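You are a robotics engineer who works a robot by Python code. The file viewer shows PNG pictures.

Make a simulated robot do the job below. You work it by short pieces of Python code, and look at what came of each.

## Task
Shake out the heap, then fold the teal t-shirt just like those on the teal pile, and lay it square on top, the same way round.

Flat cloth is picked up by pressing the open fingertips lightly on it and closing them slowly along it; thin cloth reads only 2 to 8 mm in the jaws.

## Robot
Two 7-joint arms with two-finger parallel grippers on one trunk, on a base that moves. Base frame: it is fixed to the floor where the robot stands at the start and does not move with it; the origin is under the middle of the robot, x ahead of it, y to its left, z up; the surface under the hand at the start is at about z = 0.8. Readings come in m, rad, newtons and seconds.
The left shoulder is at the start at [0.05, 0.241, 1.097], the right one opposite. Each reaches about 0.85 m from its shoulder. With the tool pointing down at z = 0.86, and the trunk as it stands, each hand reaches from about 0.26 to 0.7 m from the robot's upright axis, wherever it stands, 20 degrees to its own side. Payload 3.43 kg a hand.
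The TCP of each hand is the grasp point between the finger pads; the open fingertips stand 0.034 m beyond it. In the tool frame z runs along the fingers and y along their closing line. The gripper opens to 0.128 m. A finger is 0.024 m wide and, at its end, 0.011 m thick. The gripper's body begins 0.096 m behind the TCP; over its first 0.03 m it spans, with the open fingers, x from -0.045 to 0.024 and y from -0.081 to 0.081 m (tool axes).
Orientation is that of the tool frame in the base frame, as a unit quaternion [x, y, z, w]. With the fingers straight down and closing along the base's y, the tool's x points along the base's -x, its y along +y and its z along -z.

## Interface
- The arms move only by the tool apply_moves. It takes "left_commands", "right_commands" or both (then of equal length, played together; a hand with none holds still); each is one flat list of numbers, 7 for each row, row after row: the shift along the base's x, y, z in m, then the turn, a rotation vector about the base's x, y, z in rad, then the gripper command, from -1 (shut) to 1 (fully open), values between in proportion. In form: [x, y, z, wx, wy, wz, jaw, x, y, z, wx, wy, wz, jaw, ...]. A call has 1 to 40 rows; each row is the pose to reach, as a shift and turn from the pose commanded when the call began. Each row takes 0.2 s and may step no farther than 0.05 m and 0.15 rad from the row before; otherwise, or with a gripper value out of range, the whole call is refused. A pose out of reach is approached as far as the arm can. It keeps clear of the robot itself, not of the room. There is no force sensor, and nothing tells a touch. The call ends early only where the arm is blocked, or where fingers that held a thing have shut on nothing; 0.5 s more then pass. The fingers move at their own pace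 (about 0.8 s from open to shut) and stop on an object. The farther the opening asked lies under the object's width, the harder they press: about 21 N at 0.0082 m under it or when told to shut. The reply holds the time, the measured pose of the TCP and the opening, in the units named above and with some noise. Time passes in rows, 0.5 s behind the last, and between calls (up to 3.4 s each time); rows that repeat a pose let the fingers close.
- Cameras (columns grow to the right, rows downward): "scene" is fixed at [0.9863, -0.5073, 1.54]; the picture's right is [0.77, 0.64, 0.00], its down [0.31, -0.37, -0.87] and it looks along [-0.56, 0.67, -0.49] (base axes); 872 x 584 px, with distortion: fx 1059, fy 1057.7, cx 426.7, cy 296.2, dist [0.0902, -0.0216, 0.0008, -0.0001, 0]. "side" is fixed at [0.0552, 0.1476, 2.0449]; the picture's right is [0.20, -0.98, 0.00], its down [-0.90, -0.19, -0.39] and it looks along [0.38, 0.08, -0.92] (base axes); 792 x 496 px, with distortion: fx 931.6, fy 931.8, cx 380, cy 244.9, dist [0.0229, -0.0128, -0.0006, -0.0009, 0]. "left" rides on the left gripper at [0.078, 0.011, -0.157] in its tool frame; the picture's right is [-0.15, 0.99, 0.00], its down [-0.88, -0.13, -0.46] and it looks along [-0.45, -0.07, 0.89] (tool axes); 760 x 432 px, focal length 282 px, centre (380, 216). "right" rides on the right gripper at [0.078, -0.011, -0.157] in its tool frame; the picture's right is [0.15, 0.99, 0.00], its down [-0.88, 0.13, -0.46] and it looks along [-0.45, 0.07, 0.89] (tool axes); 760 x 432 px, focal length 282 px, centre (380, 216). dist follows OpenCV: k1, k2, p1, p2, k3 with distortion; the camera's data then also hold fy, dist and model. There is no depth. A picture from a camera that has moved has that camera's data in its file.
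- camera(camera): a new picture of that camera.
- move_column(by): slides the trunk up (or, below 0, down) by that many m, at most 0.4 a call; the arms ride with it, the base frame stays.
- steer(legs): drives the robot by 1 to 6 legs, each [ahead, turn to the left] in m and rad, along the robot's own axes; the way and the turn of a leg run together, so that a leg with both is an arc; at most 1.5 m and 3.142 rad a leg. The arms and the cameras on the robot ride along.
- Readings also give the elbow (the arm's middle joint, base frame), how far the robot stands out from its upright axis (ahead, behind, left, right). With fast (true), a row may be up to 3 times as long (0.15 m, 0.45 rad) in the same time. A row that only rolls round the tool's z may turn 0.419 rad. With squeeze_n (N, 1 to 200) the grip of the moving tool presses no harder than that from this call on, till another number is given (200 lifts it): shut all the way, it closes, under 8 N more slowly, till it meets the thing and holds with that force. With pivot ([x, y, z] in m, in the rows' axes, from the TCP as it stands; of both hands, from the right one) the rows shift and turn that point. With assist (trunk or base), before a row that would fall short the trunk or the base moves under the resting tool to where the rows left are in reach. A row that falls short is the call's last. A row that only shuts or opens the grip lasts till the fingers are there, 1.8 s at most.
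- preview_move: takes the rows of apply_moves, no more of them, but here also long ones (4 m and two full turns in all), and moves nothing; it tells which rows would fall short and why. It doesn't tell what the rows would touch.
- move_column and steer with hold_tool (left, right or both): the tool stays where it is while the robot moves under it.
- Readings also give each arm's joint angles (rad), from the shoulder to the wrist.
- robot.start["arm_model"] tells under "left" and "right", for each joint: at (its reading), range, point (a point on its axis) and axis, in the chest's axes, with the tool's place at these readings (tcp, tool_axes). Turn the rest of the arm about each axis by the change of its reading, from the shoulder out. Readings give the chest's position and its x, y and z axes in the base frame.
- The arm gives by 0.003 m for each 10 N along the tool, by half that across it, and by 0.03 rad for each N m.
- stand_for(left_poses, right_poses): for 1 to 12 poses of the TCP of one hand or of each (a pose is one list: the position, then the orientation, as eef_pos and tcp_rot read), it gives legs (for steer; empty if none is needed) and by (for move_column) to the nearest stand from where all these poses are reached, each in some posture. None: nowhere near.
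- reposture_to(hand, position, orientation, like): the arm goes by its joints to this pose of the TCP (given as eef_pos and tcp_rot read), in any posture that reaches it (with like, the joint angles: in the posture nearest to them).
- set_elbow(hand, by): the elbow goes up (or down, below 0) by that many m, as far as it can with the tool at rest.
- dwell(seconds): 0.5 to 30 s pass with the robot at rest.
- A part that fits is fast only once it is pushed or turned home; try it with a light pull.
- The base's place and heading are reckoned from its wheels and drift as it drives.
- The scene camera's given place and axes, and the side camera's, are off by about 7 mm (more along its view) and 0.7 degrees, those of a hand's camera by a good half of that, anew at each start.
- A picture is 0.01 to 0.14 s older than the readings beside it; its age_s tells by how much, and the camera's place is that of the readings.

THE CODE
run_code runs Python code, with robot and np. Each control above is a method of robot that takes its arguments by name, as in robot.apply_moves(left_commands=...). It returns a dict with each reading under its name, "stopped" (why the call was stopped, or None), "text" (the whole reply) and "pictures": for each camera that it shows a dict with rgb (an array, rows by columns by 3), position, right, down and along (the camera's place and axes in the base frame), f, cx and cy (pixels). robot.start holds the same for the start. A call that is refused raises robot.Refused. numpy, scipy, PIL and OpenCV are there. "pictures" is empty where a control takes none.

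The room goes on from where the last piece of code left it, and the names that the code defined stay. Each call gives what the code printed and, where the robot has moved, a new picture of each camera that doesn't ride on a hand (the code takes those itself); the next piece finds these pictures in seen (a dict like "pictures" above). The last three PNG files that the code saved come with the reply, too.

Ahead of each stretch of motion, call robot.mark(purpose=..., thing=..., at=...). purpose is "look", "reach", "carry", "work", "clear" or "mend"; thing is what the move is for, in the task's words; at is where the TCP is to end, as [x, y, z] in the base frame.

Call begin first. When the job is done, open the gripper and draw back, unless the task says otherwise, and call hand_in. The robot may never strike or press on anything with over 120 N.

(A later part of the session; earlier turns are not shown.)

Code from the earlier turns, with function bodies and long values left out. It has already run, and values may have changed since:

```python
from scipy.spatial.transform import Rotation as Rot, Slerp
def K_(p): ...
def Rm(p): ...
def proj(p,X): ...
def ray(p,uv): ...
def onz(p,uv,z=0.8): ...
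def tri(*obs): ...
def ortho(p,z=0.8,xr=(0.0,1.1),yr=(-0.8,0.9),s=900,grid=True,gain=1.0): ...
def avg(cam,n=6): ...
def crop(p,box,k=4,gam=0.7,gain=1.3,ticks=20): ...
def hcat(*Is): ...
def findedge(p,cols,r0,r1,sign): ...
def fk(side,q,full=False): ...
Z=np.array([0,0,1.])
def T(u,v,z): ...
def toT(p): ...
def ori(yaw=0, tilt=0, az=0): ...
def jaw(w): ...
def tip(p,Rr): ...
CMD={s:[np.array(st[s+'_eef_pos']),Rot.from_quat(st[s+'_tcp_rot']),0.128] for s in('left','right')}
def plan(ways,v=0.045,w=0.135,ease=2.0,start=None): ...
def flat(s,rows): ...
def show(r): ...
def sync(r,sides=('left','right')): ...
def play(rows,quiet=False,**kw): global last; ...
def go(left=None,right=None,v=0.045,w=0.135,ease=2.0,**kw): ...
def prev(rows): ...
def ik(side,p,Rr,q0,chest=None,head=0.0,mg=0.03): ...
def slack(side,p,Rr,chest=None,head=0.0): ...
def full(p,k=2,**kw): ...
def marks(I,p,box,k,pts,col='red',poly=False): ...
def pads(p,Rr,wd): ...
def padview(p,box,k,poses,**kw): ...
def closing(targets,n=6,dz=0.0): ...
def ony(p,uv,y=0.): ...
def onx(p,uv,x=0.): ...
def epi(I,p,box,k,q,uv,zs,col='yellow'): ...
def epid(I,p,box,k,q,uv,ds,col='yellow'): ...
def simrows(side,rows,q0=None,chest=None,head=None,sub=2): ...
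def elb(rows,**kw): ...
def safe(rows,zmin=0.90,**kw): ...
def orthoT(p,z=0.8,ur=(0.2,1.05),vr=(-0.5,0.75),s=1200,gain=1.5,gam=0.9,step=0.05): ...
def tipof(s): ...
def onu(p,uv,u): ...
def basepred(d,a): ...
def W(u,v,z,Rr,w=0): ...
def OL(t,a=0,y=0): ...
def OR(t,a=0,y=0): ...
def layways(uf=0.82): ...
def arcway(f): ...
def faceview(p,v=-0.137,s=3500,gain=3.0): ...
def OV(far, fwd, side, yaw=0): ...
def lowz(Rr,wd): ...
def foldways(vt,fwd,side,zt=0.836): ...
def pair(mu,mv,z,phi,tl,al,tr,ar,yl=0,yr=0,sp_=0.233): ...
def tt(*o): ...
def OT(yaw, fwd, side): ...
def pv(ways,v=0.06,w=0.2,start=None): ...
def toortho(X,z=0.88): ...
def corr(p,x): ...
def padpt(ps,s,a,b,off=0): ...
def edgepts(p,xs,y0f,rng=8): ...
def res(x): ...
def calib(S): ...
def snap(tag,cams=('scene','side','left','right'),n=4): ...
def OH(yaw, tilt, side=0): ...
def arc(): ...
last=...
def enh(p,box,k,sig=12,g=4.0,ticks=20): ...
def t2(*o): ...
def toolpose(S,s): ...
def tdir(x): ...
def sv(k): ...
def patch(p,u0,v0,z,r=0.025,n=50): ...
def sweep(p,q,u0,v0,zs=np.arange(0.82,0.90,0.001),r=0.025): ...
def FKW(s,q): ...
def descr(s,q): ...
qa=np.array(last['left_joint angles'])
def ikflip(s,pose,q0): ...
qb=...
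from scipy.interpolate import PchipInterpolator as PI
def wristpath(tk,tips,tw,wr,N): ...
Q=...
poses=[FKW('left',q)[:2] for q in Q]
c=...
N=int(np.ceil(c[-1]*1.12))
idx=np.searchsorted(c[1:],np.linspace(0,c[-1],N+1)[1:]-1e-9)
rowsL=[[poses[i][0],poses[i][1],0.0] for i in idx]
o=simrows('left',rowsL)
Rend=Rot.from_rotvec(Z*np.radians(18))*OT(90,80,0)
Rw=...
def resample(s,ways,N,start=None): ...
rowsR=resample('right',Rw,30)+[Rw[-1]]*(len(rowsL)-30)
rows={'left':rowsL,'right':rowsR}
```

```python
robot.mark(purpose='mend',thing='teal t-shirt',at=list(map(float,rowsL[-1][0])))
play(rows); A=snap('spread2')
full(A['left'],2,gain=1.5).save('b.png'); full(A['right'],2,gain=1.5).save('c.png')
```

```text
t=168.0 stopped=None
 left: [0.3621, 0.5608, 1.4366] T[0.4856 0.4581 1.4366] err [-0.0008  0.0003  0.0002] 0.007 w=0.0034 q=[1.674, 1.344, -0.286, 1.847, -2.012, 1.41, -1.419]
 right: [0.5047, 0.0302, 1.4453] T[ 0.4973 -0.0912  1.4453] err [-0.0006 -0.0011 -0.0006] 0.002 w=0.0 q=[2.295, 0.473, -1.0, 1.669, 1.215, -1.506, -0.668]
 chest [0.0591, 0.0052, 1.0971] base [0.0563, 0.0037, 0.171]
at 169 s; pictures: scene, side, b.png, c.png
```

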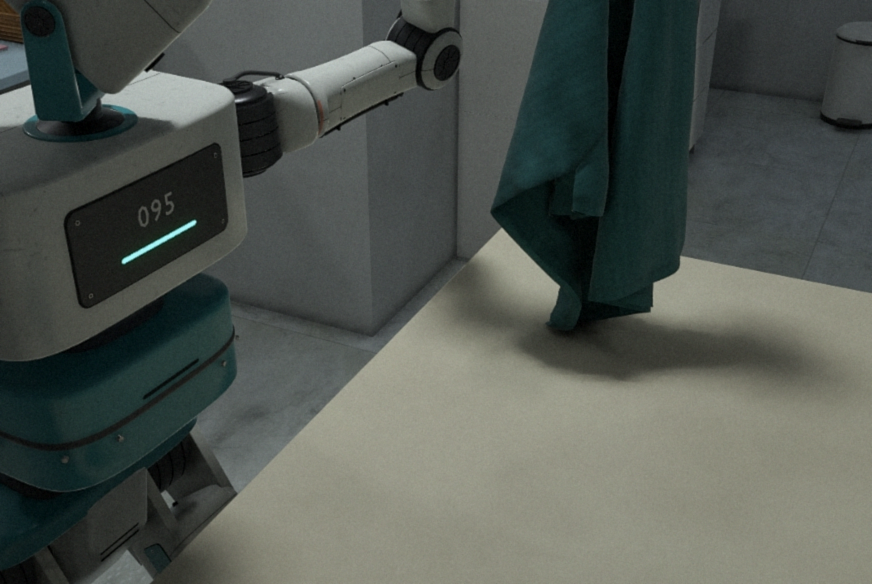

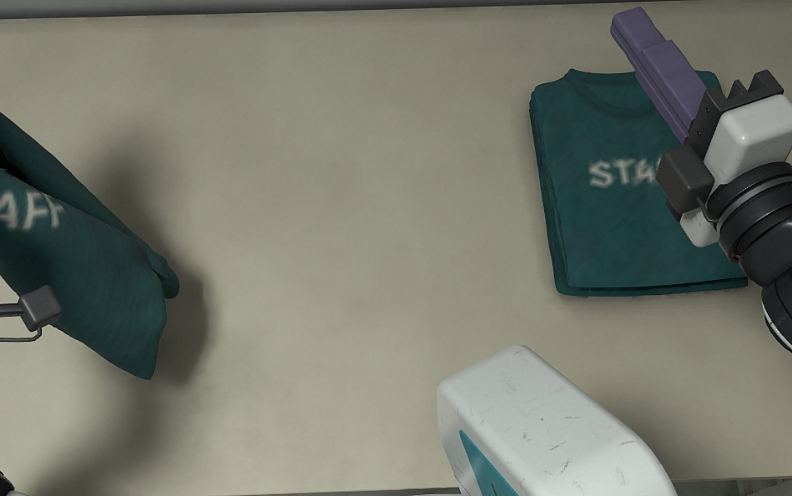

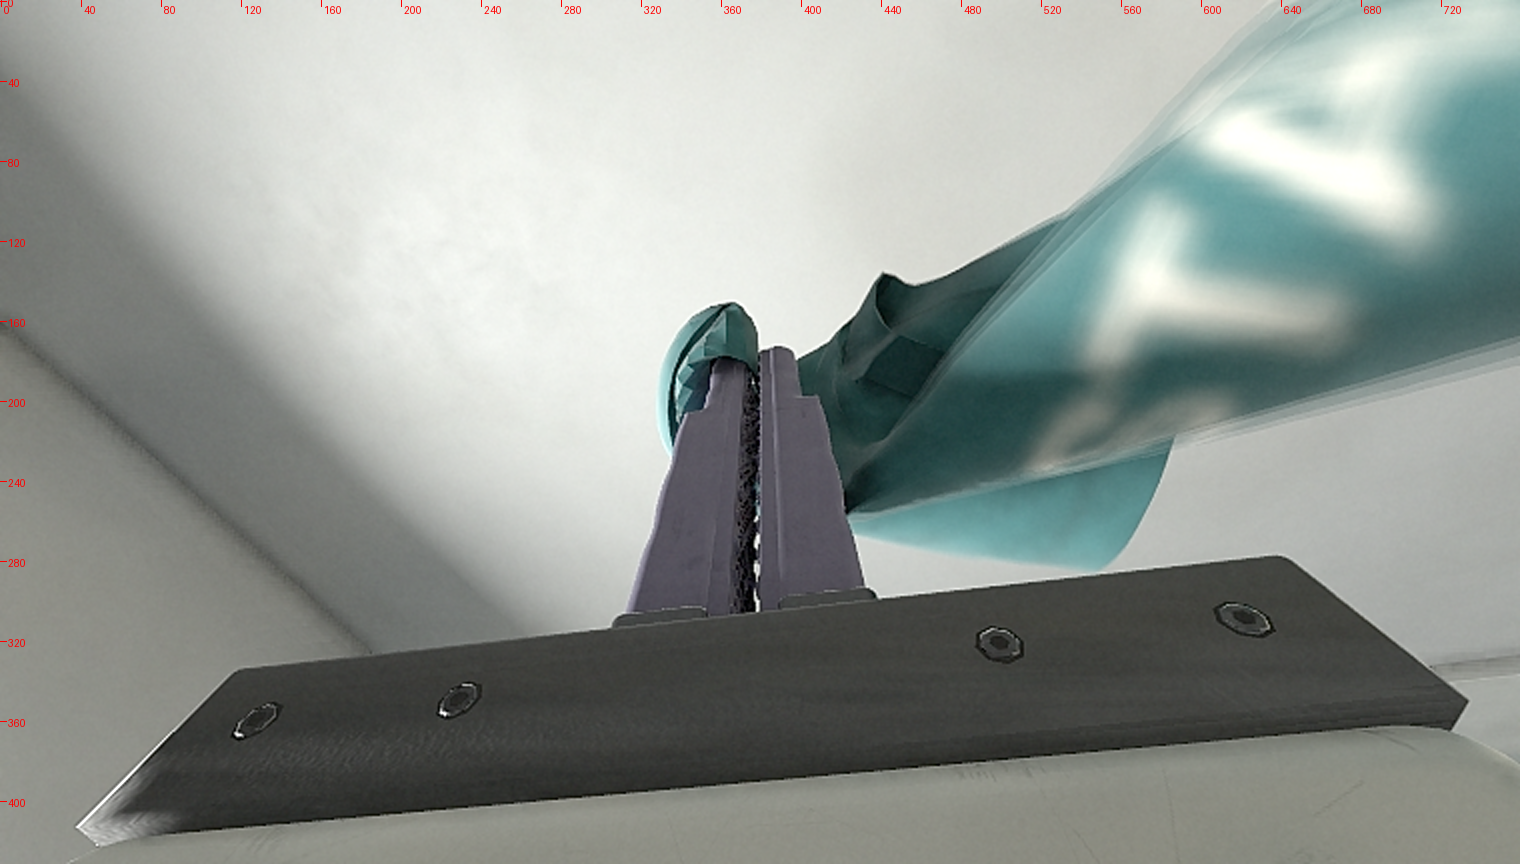

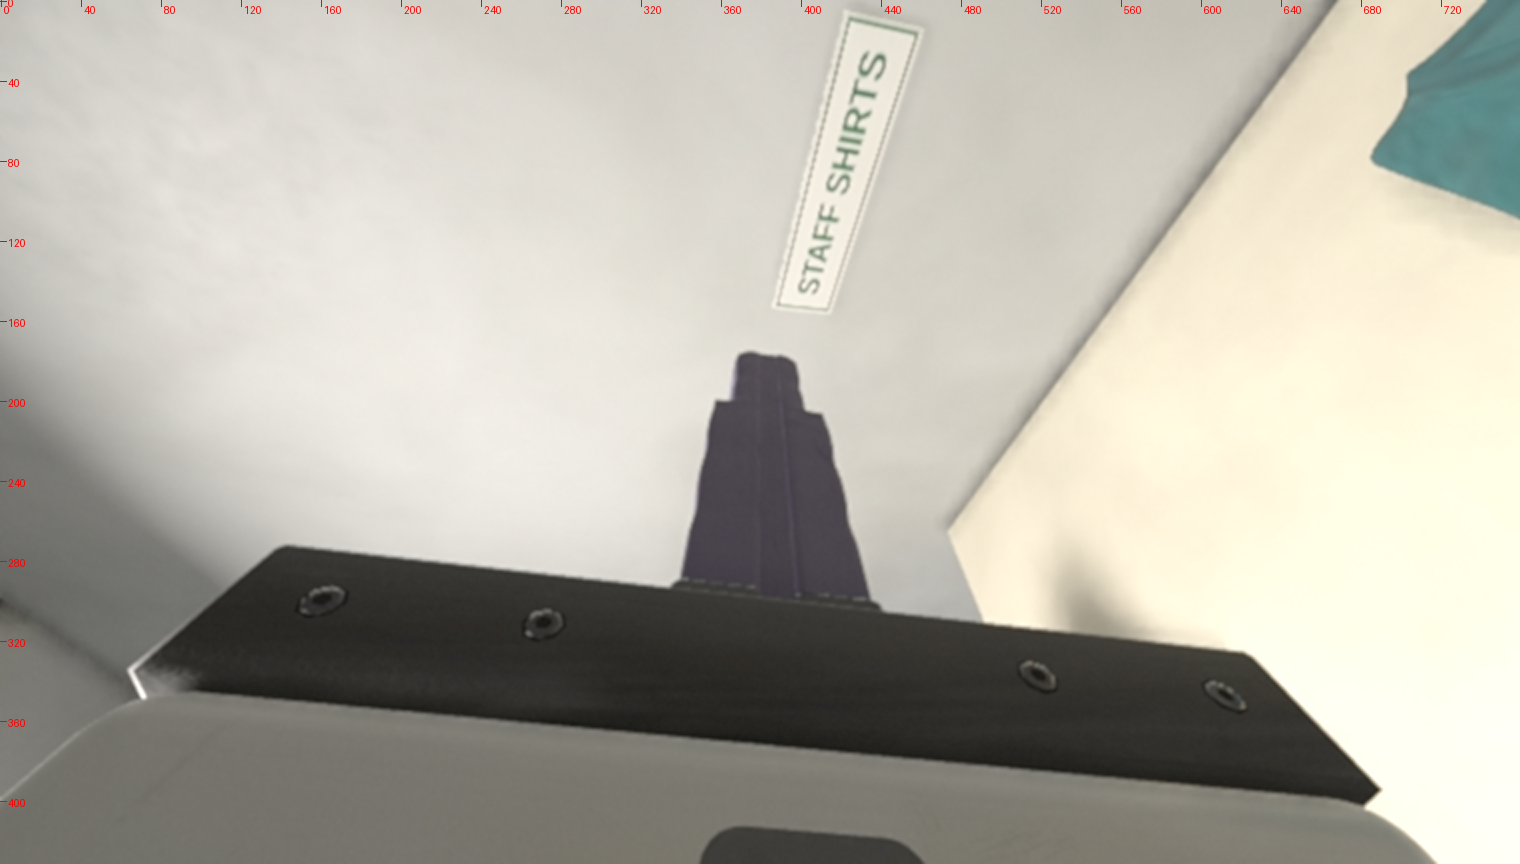

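```python
A=snap('hang2',n=3)
crop(A['scene'],(440,0,780,400),3,gain=2.5).save('a.png')
crop(A['left'],(300,100,620,310),4,gain=1.3).save('b.png')
crop(A['side'],(0,80,260,420),3,gain=2).save('c.png')
print(descr('left',last['left_joint angles']))
```

```text
tip [0.518 0.461 1.441] dir [0.99, 0.07, 0.11] cam [0.09, -0.98, -0.2] elbow [0.22 0.52 1.12] wrist [0.25 0.44 1.41]
at 172 s; pictures: a.png, b.png, c.png
```

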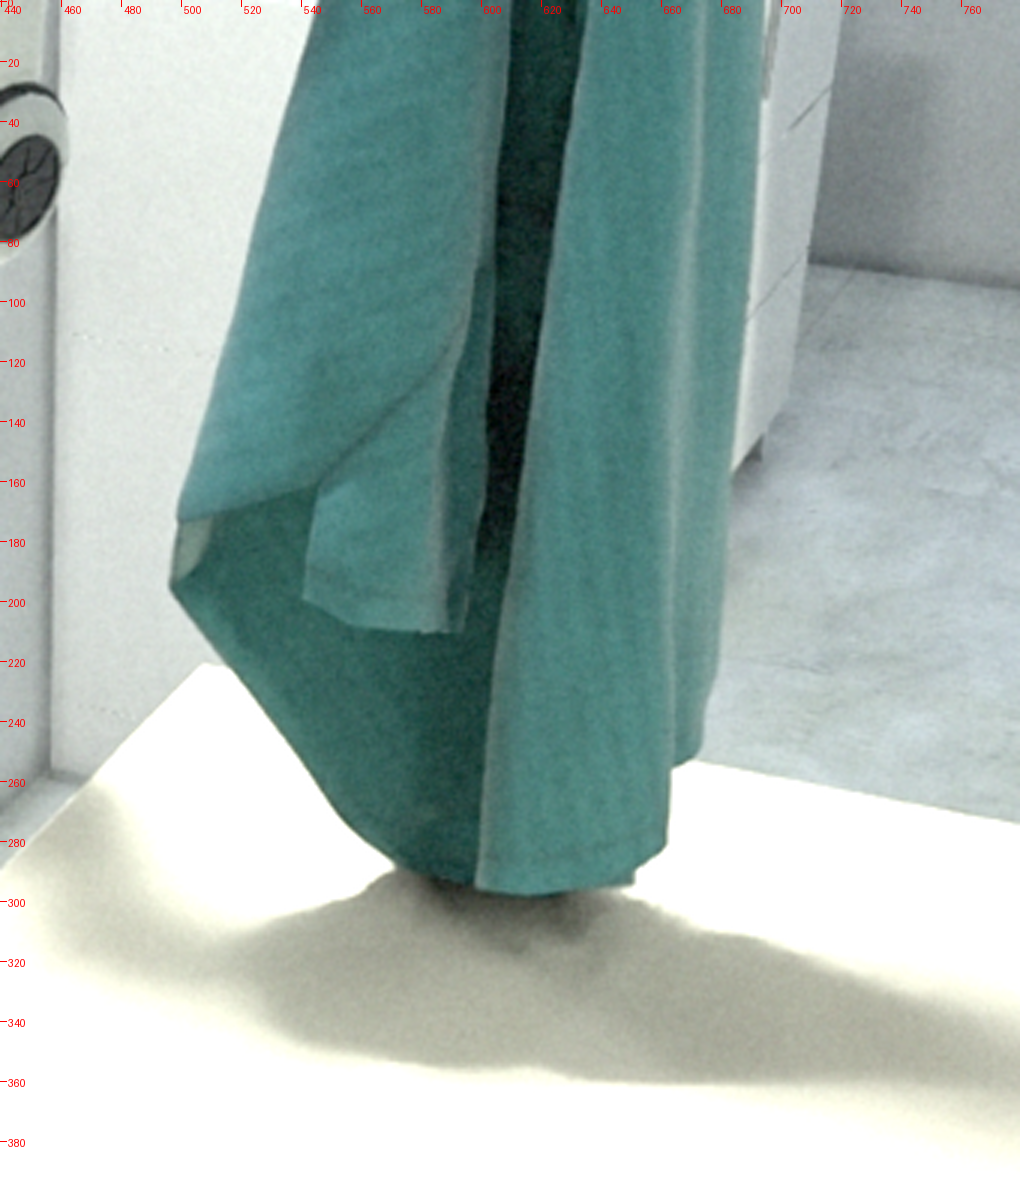

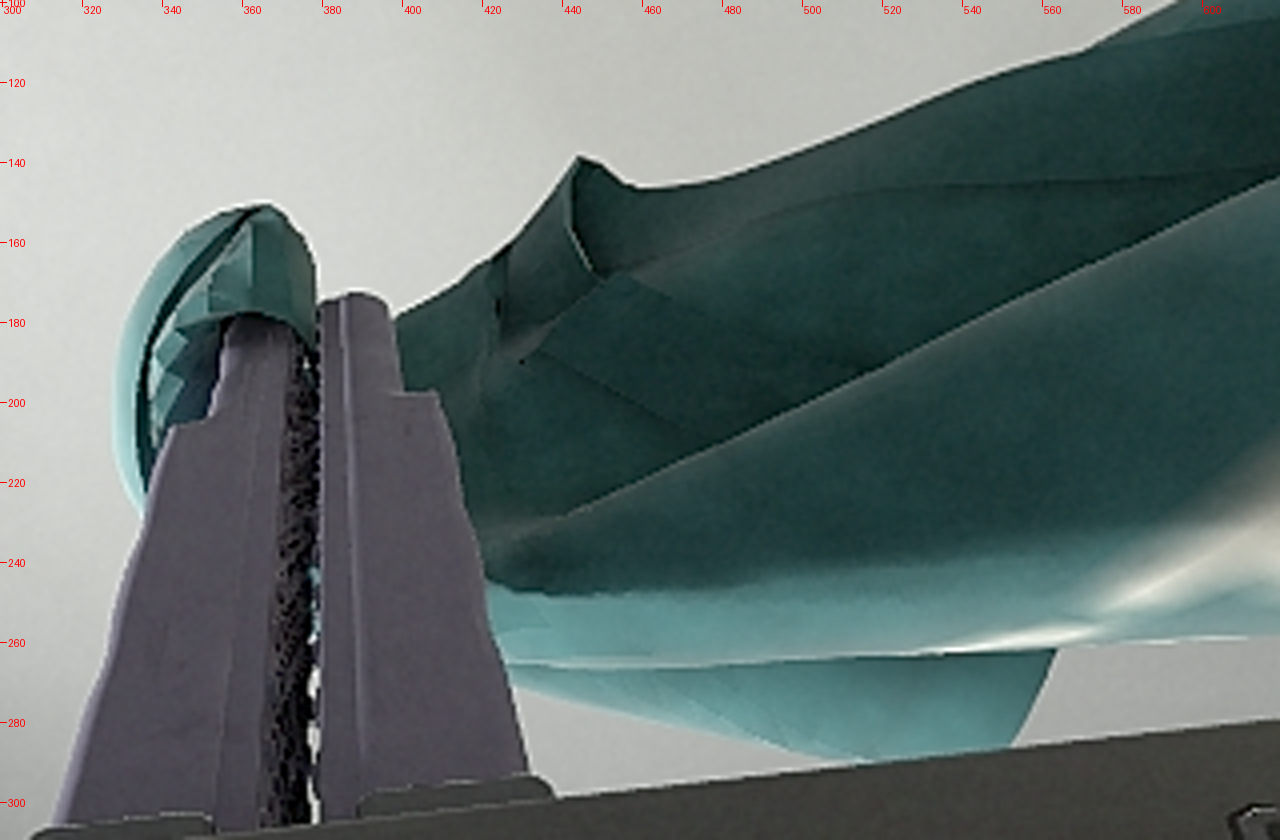

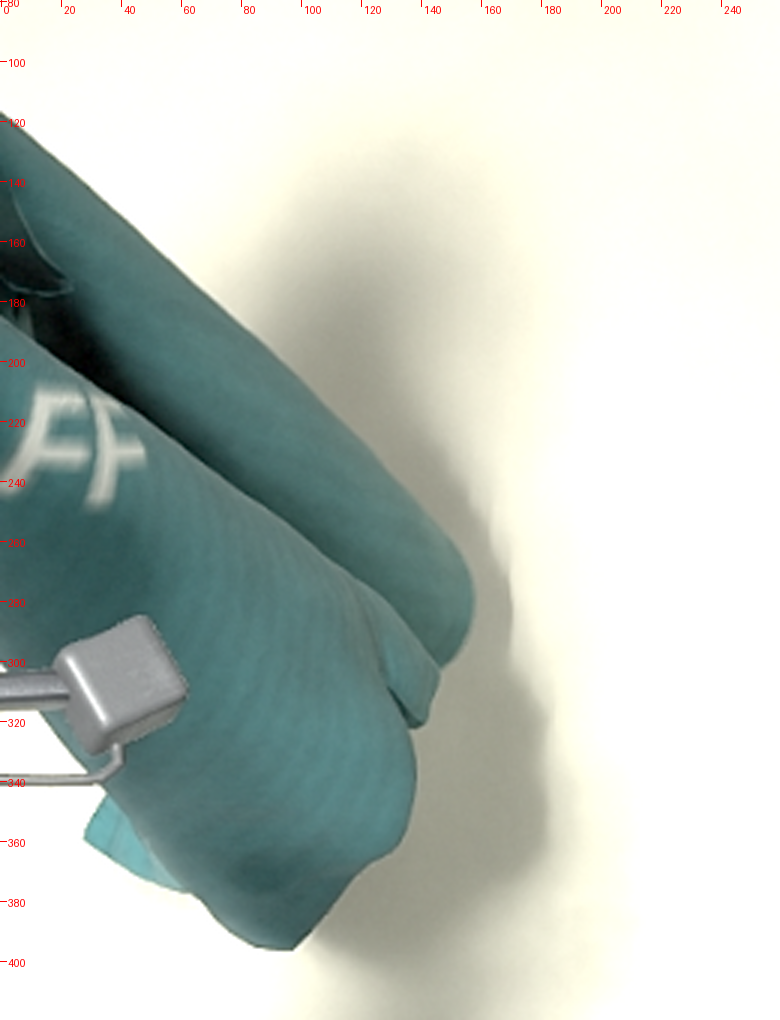

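```python
def OD(az,dn,roll=0):
    # fingers point to azimuth az (table frame), dn degrees below horizontal; camera on the right of the fingers
    return Rot.from_rotvec(Z*np.radians(az))*OT(90+roll,90-dn,0)
for tgt in [(0.56,0.25,1.44,0,42),(0.56,0.25,1.46,0,38),(0.52,0.25,1.44,-15,45),(0.52,0.25,1.47,-20,38),(0.50,0.3,1.40,-10,52),(0.5,0.25,1.47,-40,38)]:
    wl=[W(*tgt[:3],OD(tgt[3],tgt[4]))]
    rows=plan({'left':wl}); o=simrows('left',rows['left'])
    print(tgt,np.round(o[-1][0],2),toT(o[-1][1]),round(max(a[3] for a in o),4),pv({'left':wl})[:150])
```

```text
(0.56, 0.25, 1.44, 0, 42) [ 2.63  0.47 -1.32  0.84 -1.71  1.98 -1.17] [0.2702 0.3403 1.3479] 0.0003 every row is in reach
(0.56, 0.25, 1.46, 0, 38) [ 2.6   0.45 -1.2   0.83 -1.83  1.98 -1.19] [0.2742 0.3362 1.3474] 0.0003 every row is in reach
(0.52, 0.25, 1.44, -15, 45) [ 2.73  0.54 -1.45  0.79 -1.41  1.98 -1.37] [0.2437 0.3617 1.3513] 0.0003 every row is in reach
(0.52, 0.25, 1.47, -20, 38) [ 2.67  0.54 -1.2   0.76 -1.57  1.98 -1.44] [0.2535 0.3633 1.3457] 0.0002 every row is in reach
(0.5, 0.3, 1.4, -10, 52) [ 2.87  0.64 -1.81  0.9  -1.19  1.98 -1.35] [0.211  0.392  1.3467] 0.0003 every row is in reach
(0.5, 0.25, 1.47, -40, 38) [ 2.75  0.54 -1.44  0.51 -1.17  1.98 -1.81] [0.2374 0.3632 1.3534] 0.0003 every row is in reach
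at 176 s; pictures: scene, side
```

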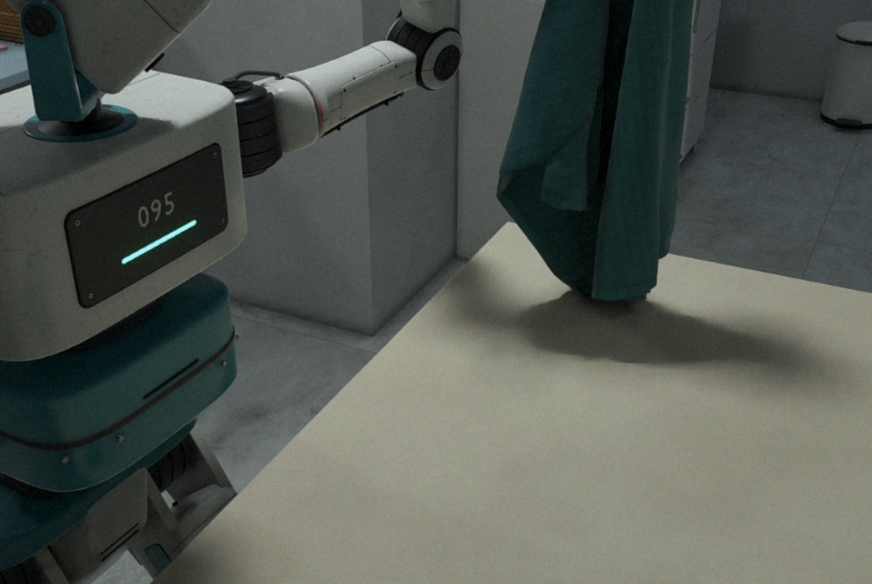

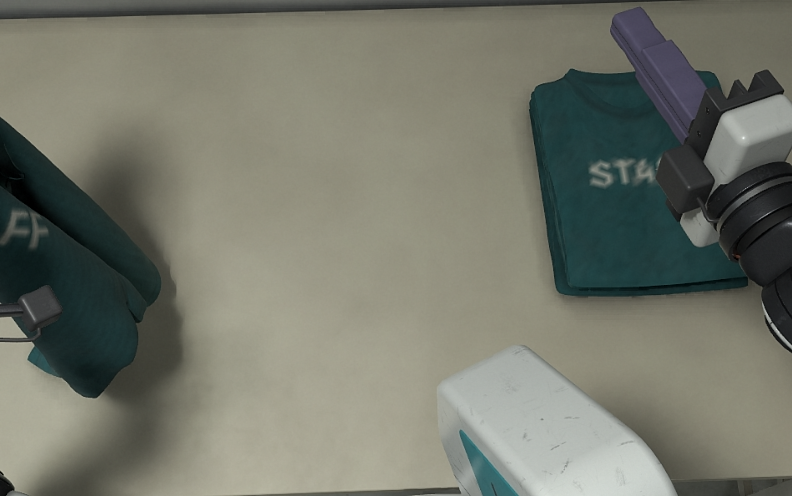

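```python
wl=[W(0.53,0.37,1.45,OD(-8,28)),W(0.52,0.25,1.44,OD(-15,45))]
wr=[W(0.54,-0.11,1.22,OT(90,50,25),0.03),W(0.52,-0.10,1.02,OT(90,12,42),0.044)]
rows=plan({'left':wl,'right':wr},v=0.045)
robot.mark(purpose='mend',thing='teal t-shirt',at=list(map(float,wr[-1][0])))
if safe(rows):
    play(rows); A=snap('hang3',n=1)
    full(A['left'],2,gain=1.5).save('b.png'); full(A['right'],2,gain=1.5).save('c.png')
```

```text
left elbow zmin 1.138 wrist zmin 1.429 elbow end [0.149 0.409 1.352] err 0.0003 q [ 2.74  0.54 -1.47  0.79 -1.39  1.98 -1.37]
right elbow zmin 1.074 wrist zmin 1.216 elbow end [ 0.406 -0.398  1.074] err 0.0002 q [ 1.42  0.82 -0.97  1.88  1.82 -1.33 -0.49]
12 rows: every row is in reach
t=178.5 stopped=None
 left: [0.4207, 0.3672, 1.4647] T[0.4962 0.2561 1.4647] err [-0.0005 -0.0003  0.0007] 0.004 w=0.003 q=[2.705, 0.532, -1.382, 0.791, -1.464, 2.007, -1.37]
 right: [0.5269, 0.0033, 1.0438] T[ 0.5124 -0.1227  1.0438] err [-0.0004 -0.0005 -0.0009] 0.004 w=0.0437 q=[1.422, 0.829, -0.986, 1.887, 1.829, -1.318, -0.497]
 chest [0.0591, 0.0052, 1.0969] base [0.0563, 0.0037, 0.171]
at 179 s; pictures: scene, side, b.png, c.png
```

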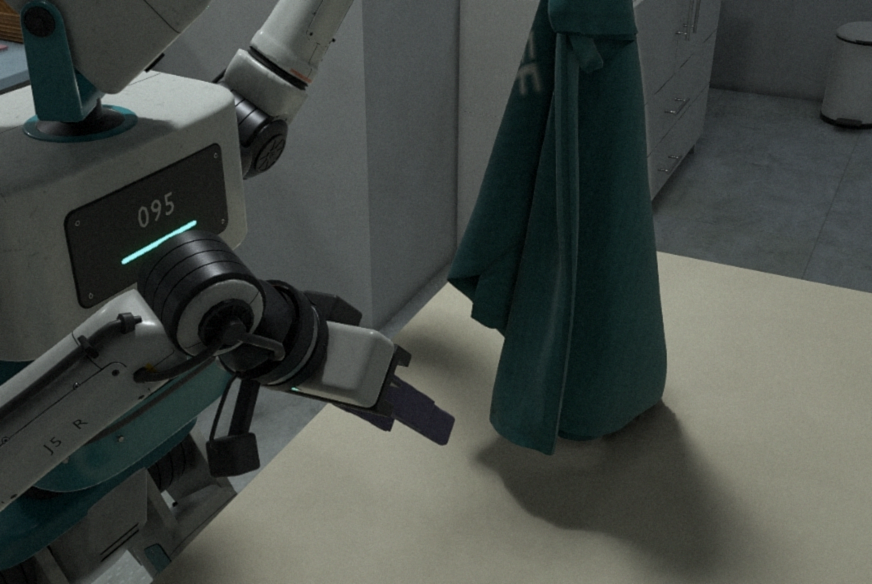

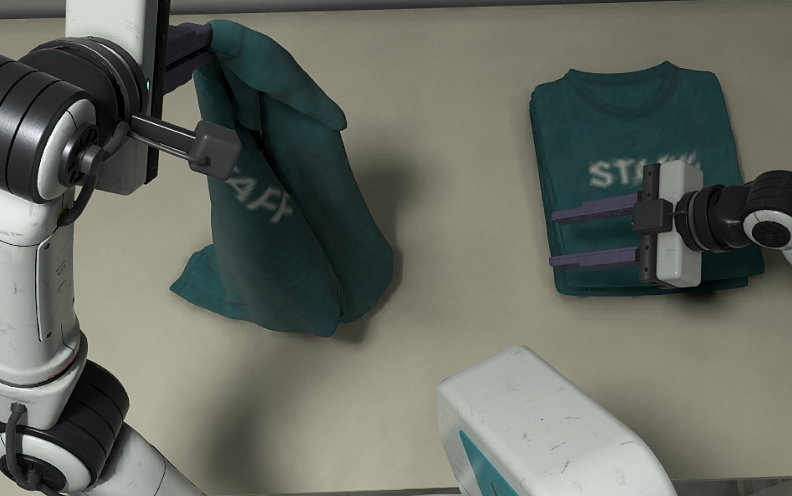

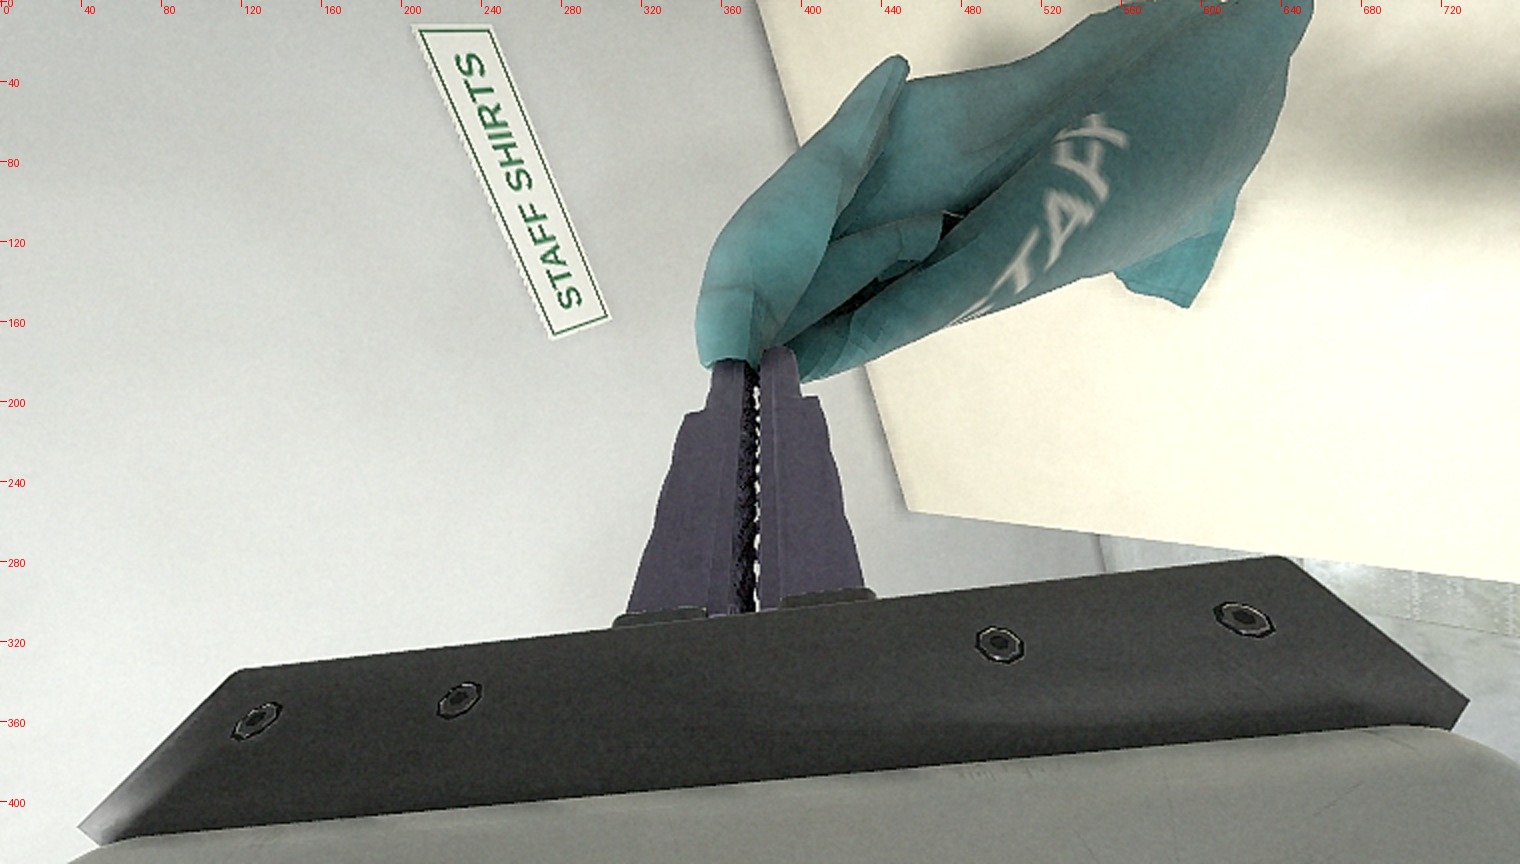

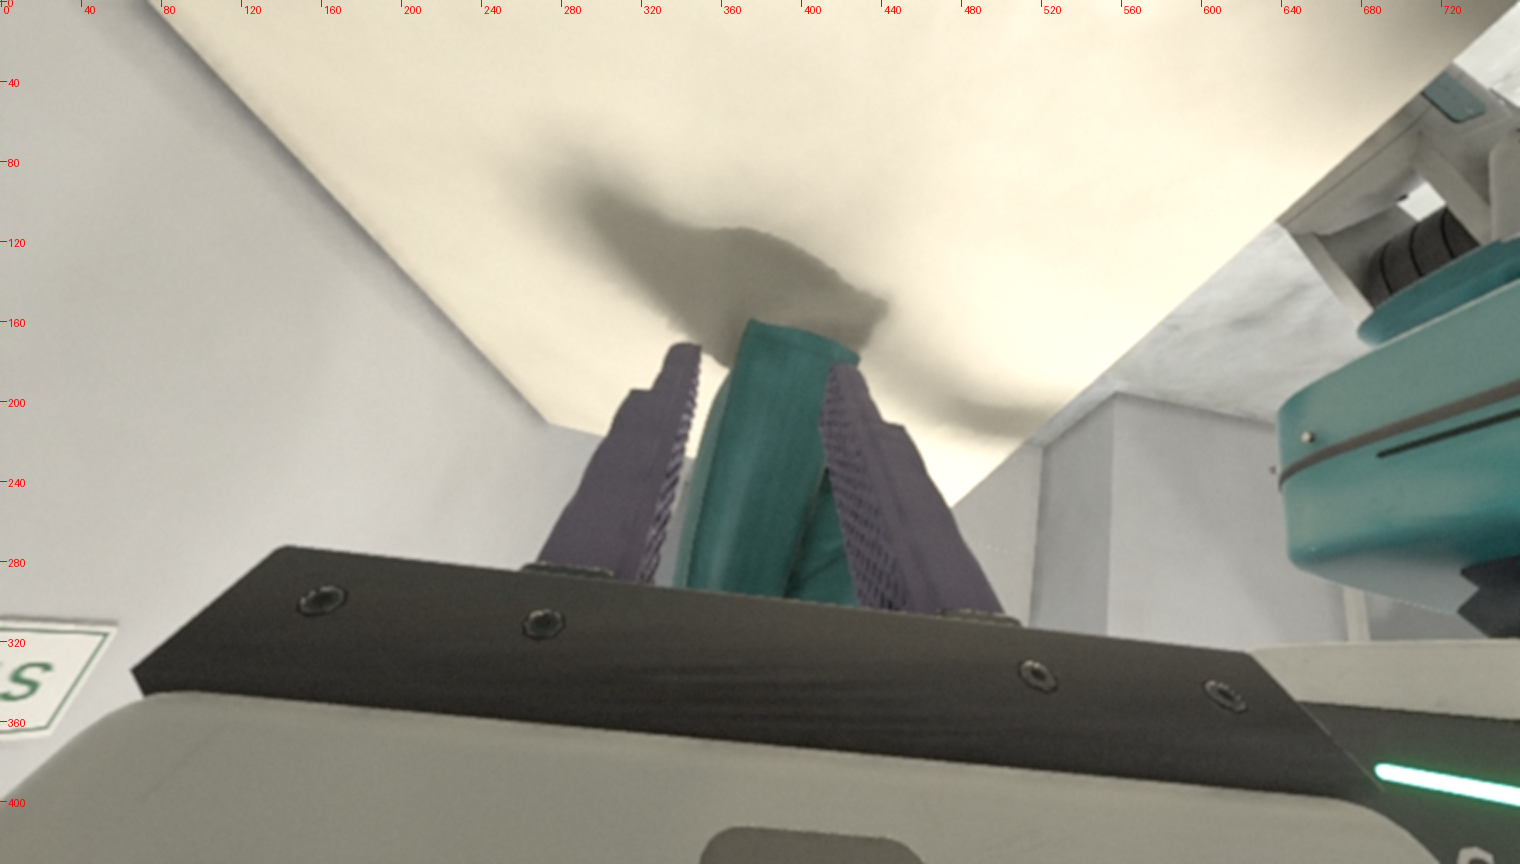

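```python
A=snap('hang3',n=4)
crop(A['scene'],(400,0,760,520),2,gain=2.5).save('a.png')
hcat(crop(A['side'],(150,0,430,360),3,gain=2),crop(A['right'],(300,130,480,310),5,gain=1.6)).save('b.png')
full(A['left'],2,gain=1.5).save('c.png')
```

```text
at 183 s; pictures: a.png, b.png, c.png
```

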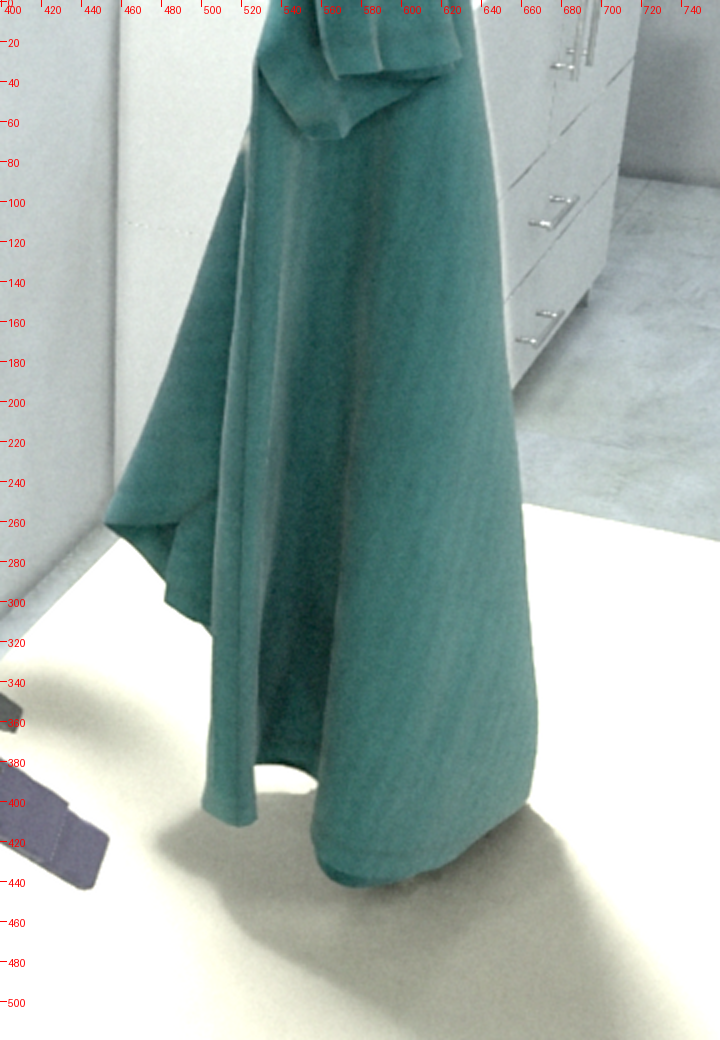

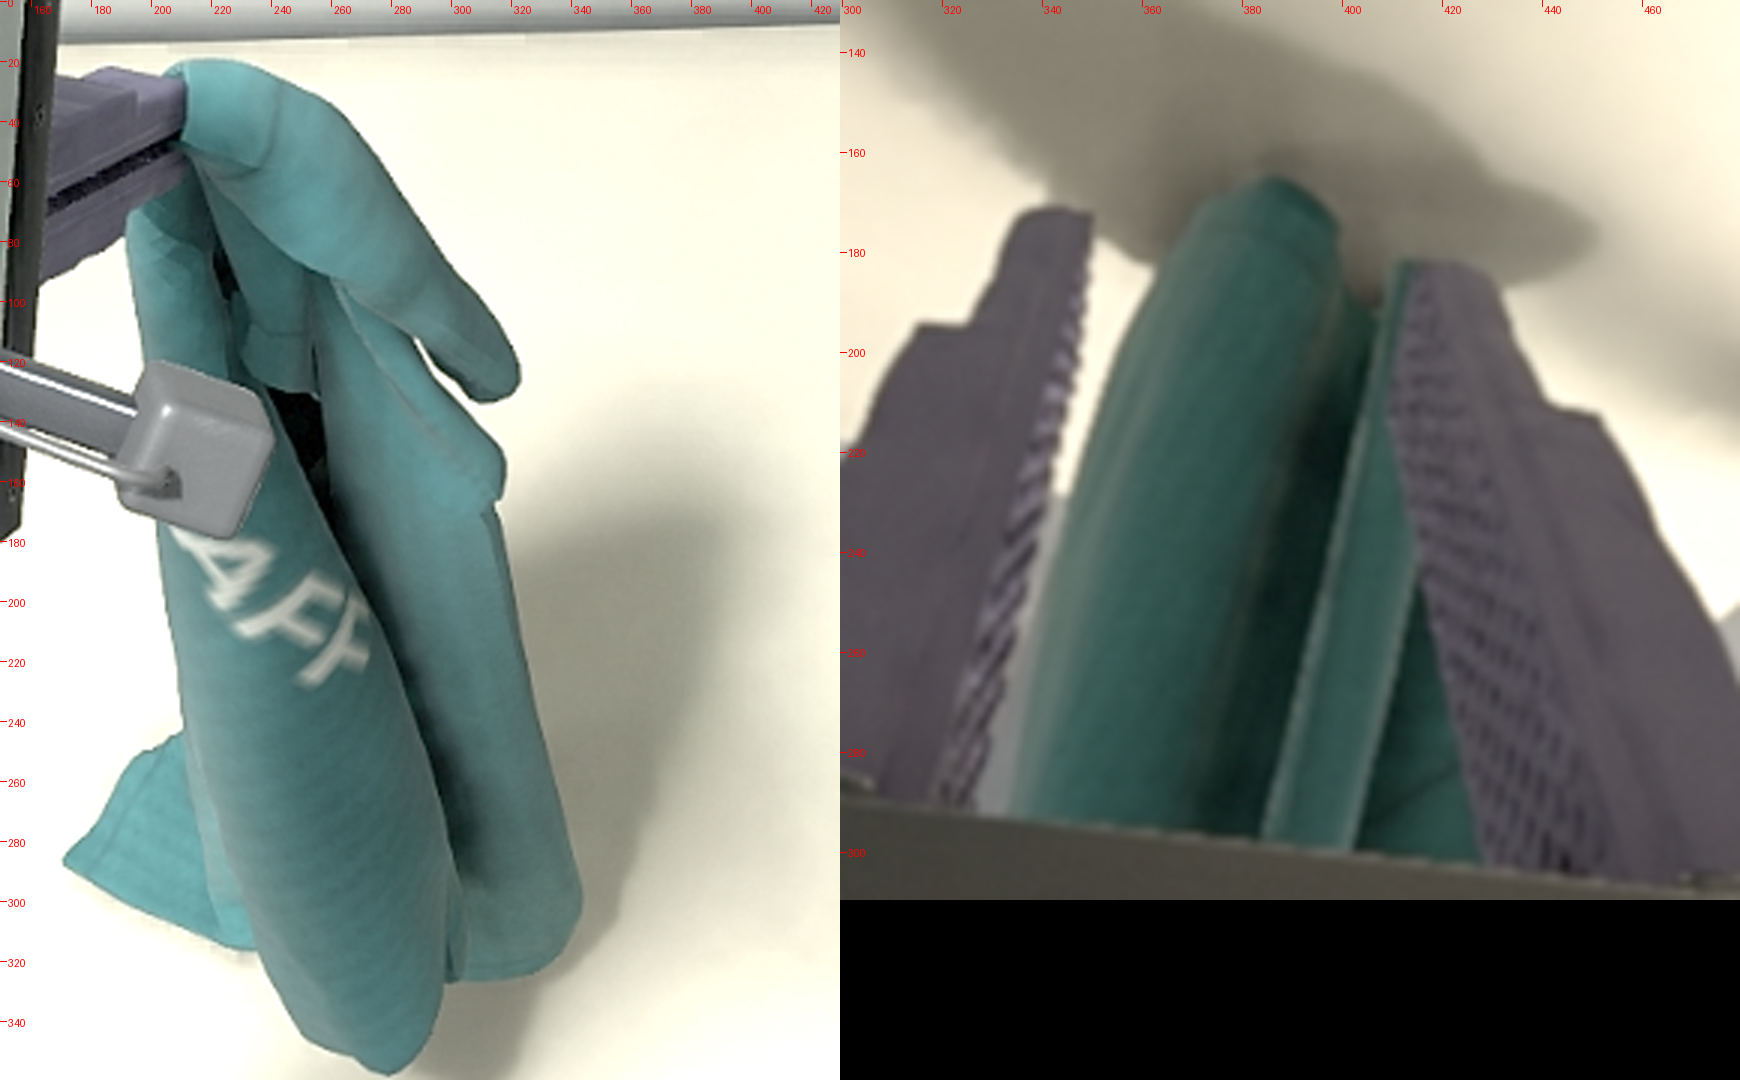

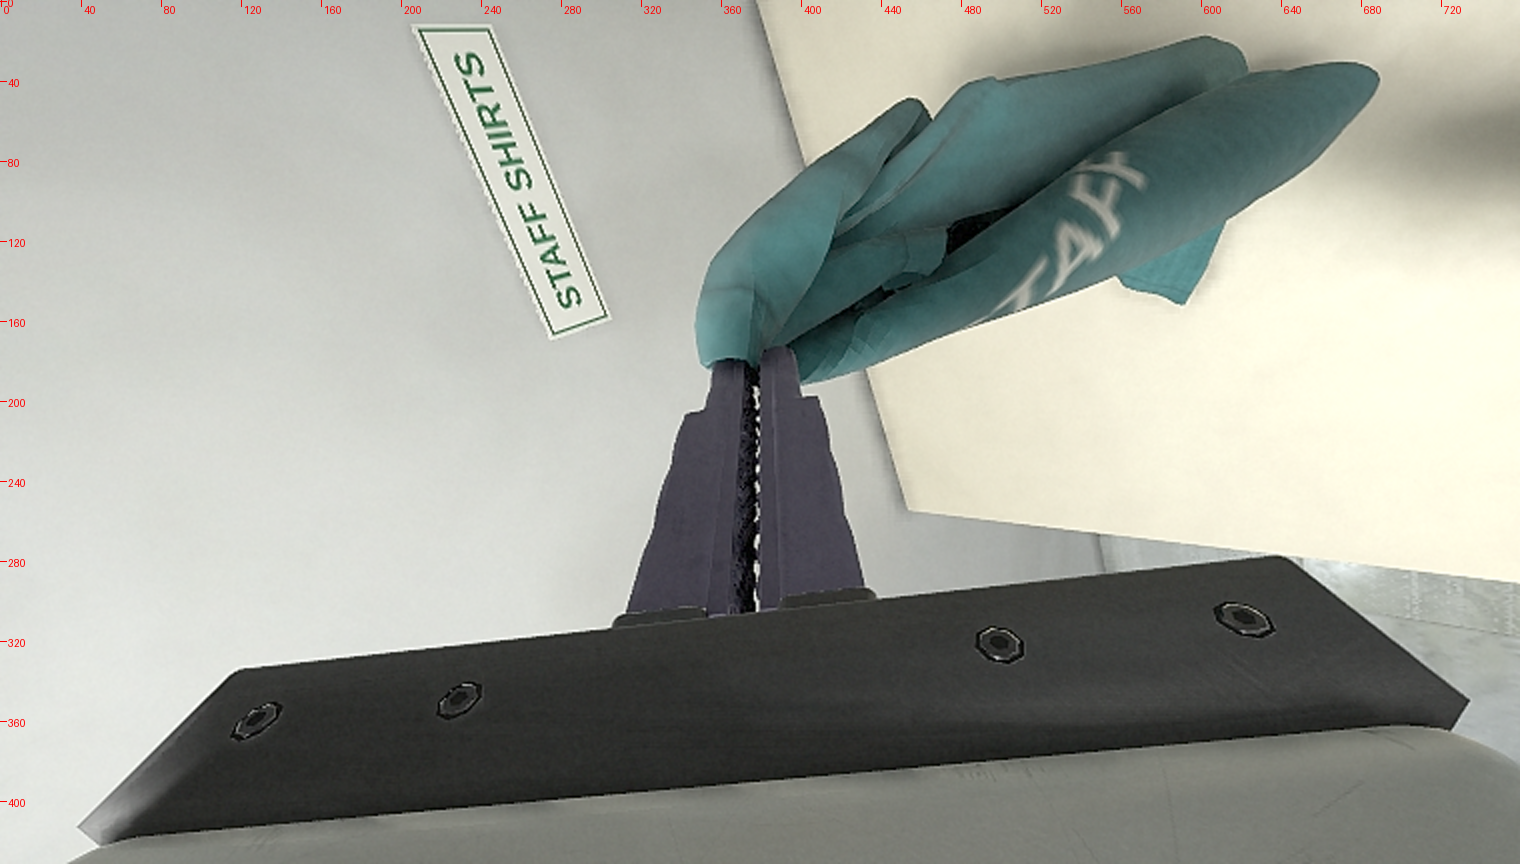

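```python
A=snap('hang3',n=6)
crop(A['scene'],(470,300,620,460),7,gain=2.8,ticks=10).save('a.png')
crop(A['side'],(260,250,360,370),8,gain=2.2,ticks=10).save('b.png')
crop(A['left'],(560,0,700,90),8,gain=1.6,ticks=10).save('c.png')
print('corner',tt(('scene',(527,410)),('right',(410,182))))
print('big fold bottom',tt(('scene',(572,442)),('right',(386,165))))
print(toT(A['scene']['position']),toT(A['right']['position']))
```

```text
corner ([0.5142, 0.1928, 0.8487], [4.5, 2.7])
big fold bottom ([0.5679, 0.1927, 0.823], [4.1, 2.3])
[ 0.8366 -0.7282  1.54  ] [ 0.491  -0.2801  1.1056]
at 185 s; pictures: a.png, b.png, c.png
```

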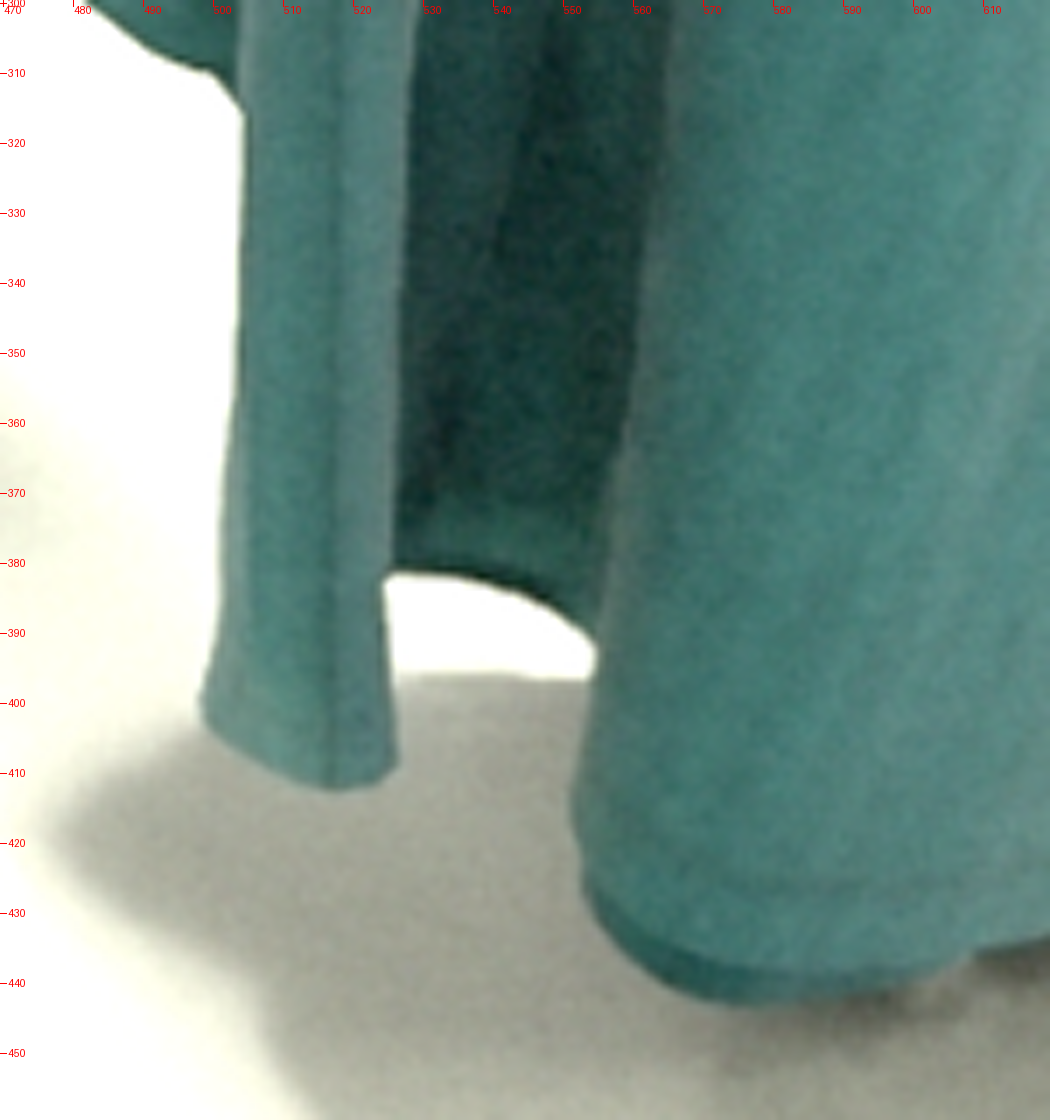

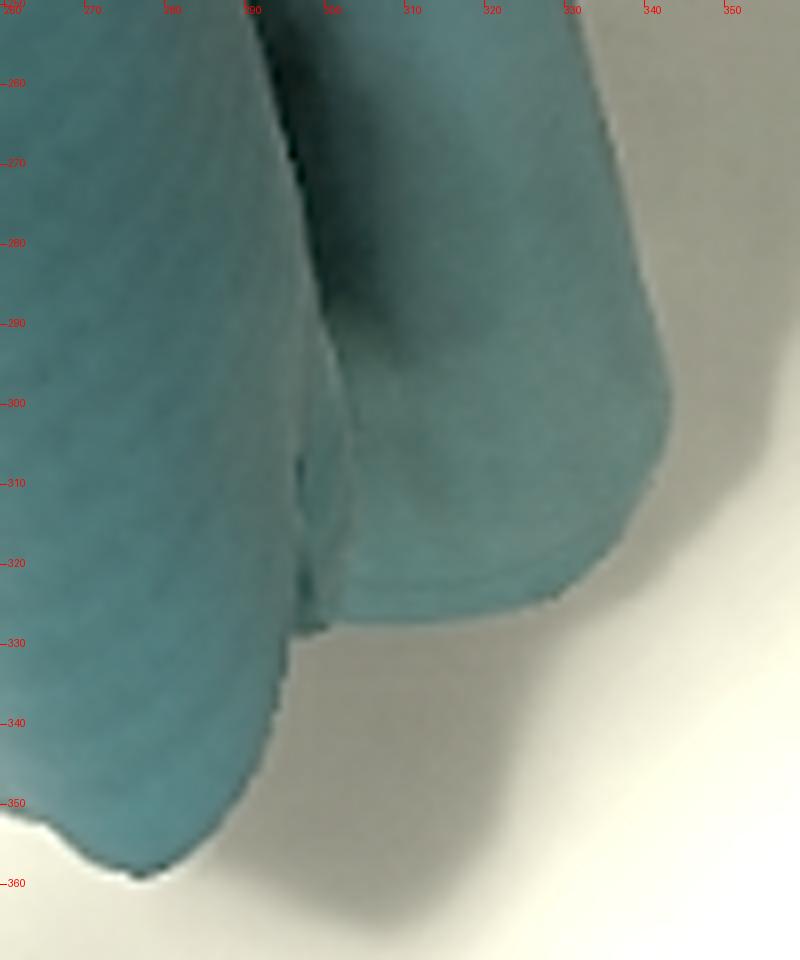

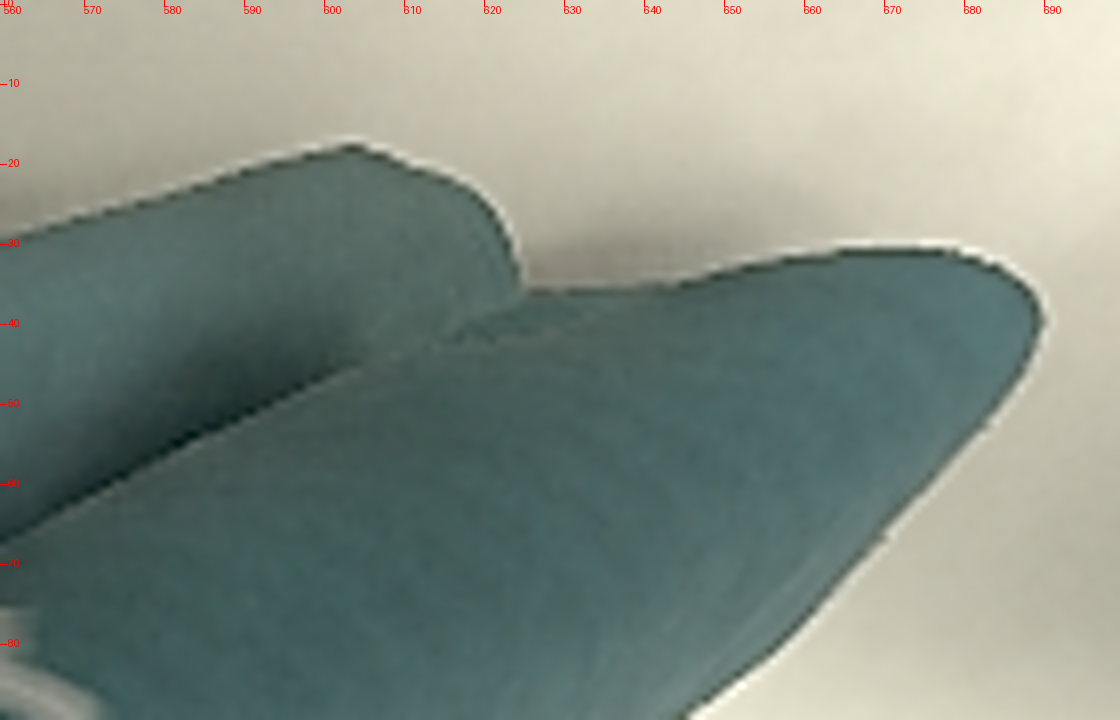

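```python
print('seam foot',tt(('scene',(517,412)),('side',(297.5,328.5))))
X=tri((A['scene'],(517,412)),(A['side'],(297.5,328.5)))[0]; print(proj(A['right'],X))
print('seam up',tt(('scene',(517.5,380)),('side',(297,312))))
print('big fold near',tt(('scene',(553,420)),('side',(318,326))),tt(('scene',(572,442)),('side',(333,321))))
for z in (0.85,0.86,0.87): print(z,[toT(onz(A['scene'],uv,z)) for uv in [(498,400),(517,412),(526,409),(535,381),(552,420),(572,440)]])
crop(A['right'],(340,140,460,260),8,gain=2,ticks=10).save('a.png')
```

```text
seam foot ([0.485, 0.2274, 0.8195], [3.3, 2.8])
[426.49683745 183.43309701]
seam up ([0.4889, 0.2223, 0.8695], [0.4, 0.4])
big fold near ([0.5104, 0.2111, 0.8185], [24.7, 20.3]) ([0.5307, 0.1947, 0.8026], [33.0, 26.2])
0.85 [array([0.4744, 0.2026, 0.85  ]), array([0.5024, 0.1902, 0.85  ]), array([0.5093, 0.2001, 0.85  ]), array([0.4983, 0.2574, 0.85  ]), array([0.5426, 0.1931, 0.85  ]), array([0.5743, 0.1682, 0.85  ])]
0.86 [array([0.4796, 0.1891, 0.86  ]), array([0.5072, 0.1769, 0.86  ]), array([0.514 , 0.1866, 0.86  ]), array([0.5032, 0.2432, 0.86  ]), array([0.5469, 0.1798, 0.86  ]), array([0.5781, 0.1552, 0.86  ])]
0.87 [array([0.4849, 0.1756, 0.87  ]), array([0.5121, 0.1636, 0.87  ]), array([0.5188, 0.1732, 0.87  ]), array([0.5081, 0.2289, 0.87  ]), array([0.5511, 0.1664, 0.87  ]), array([0.5819, 0.1422, 0.87  ])]
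at 185 s; pictures: a.png
```

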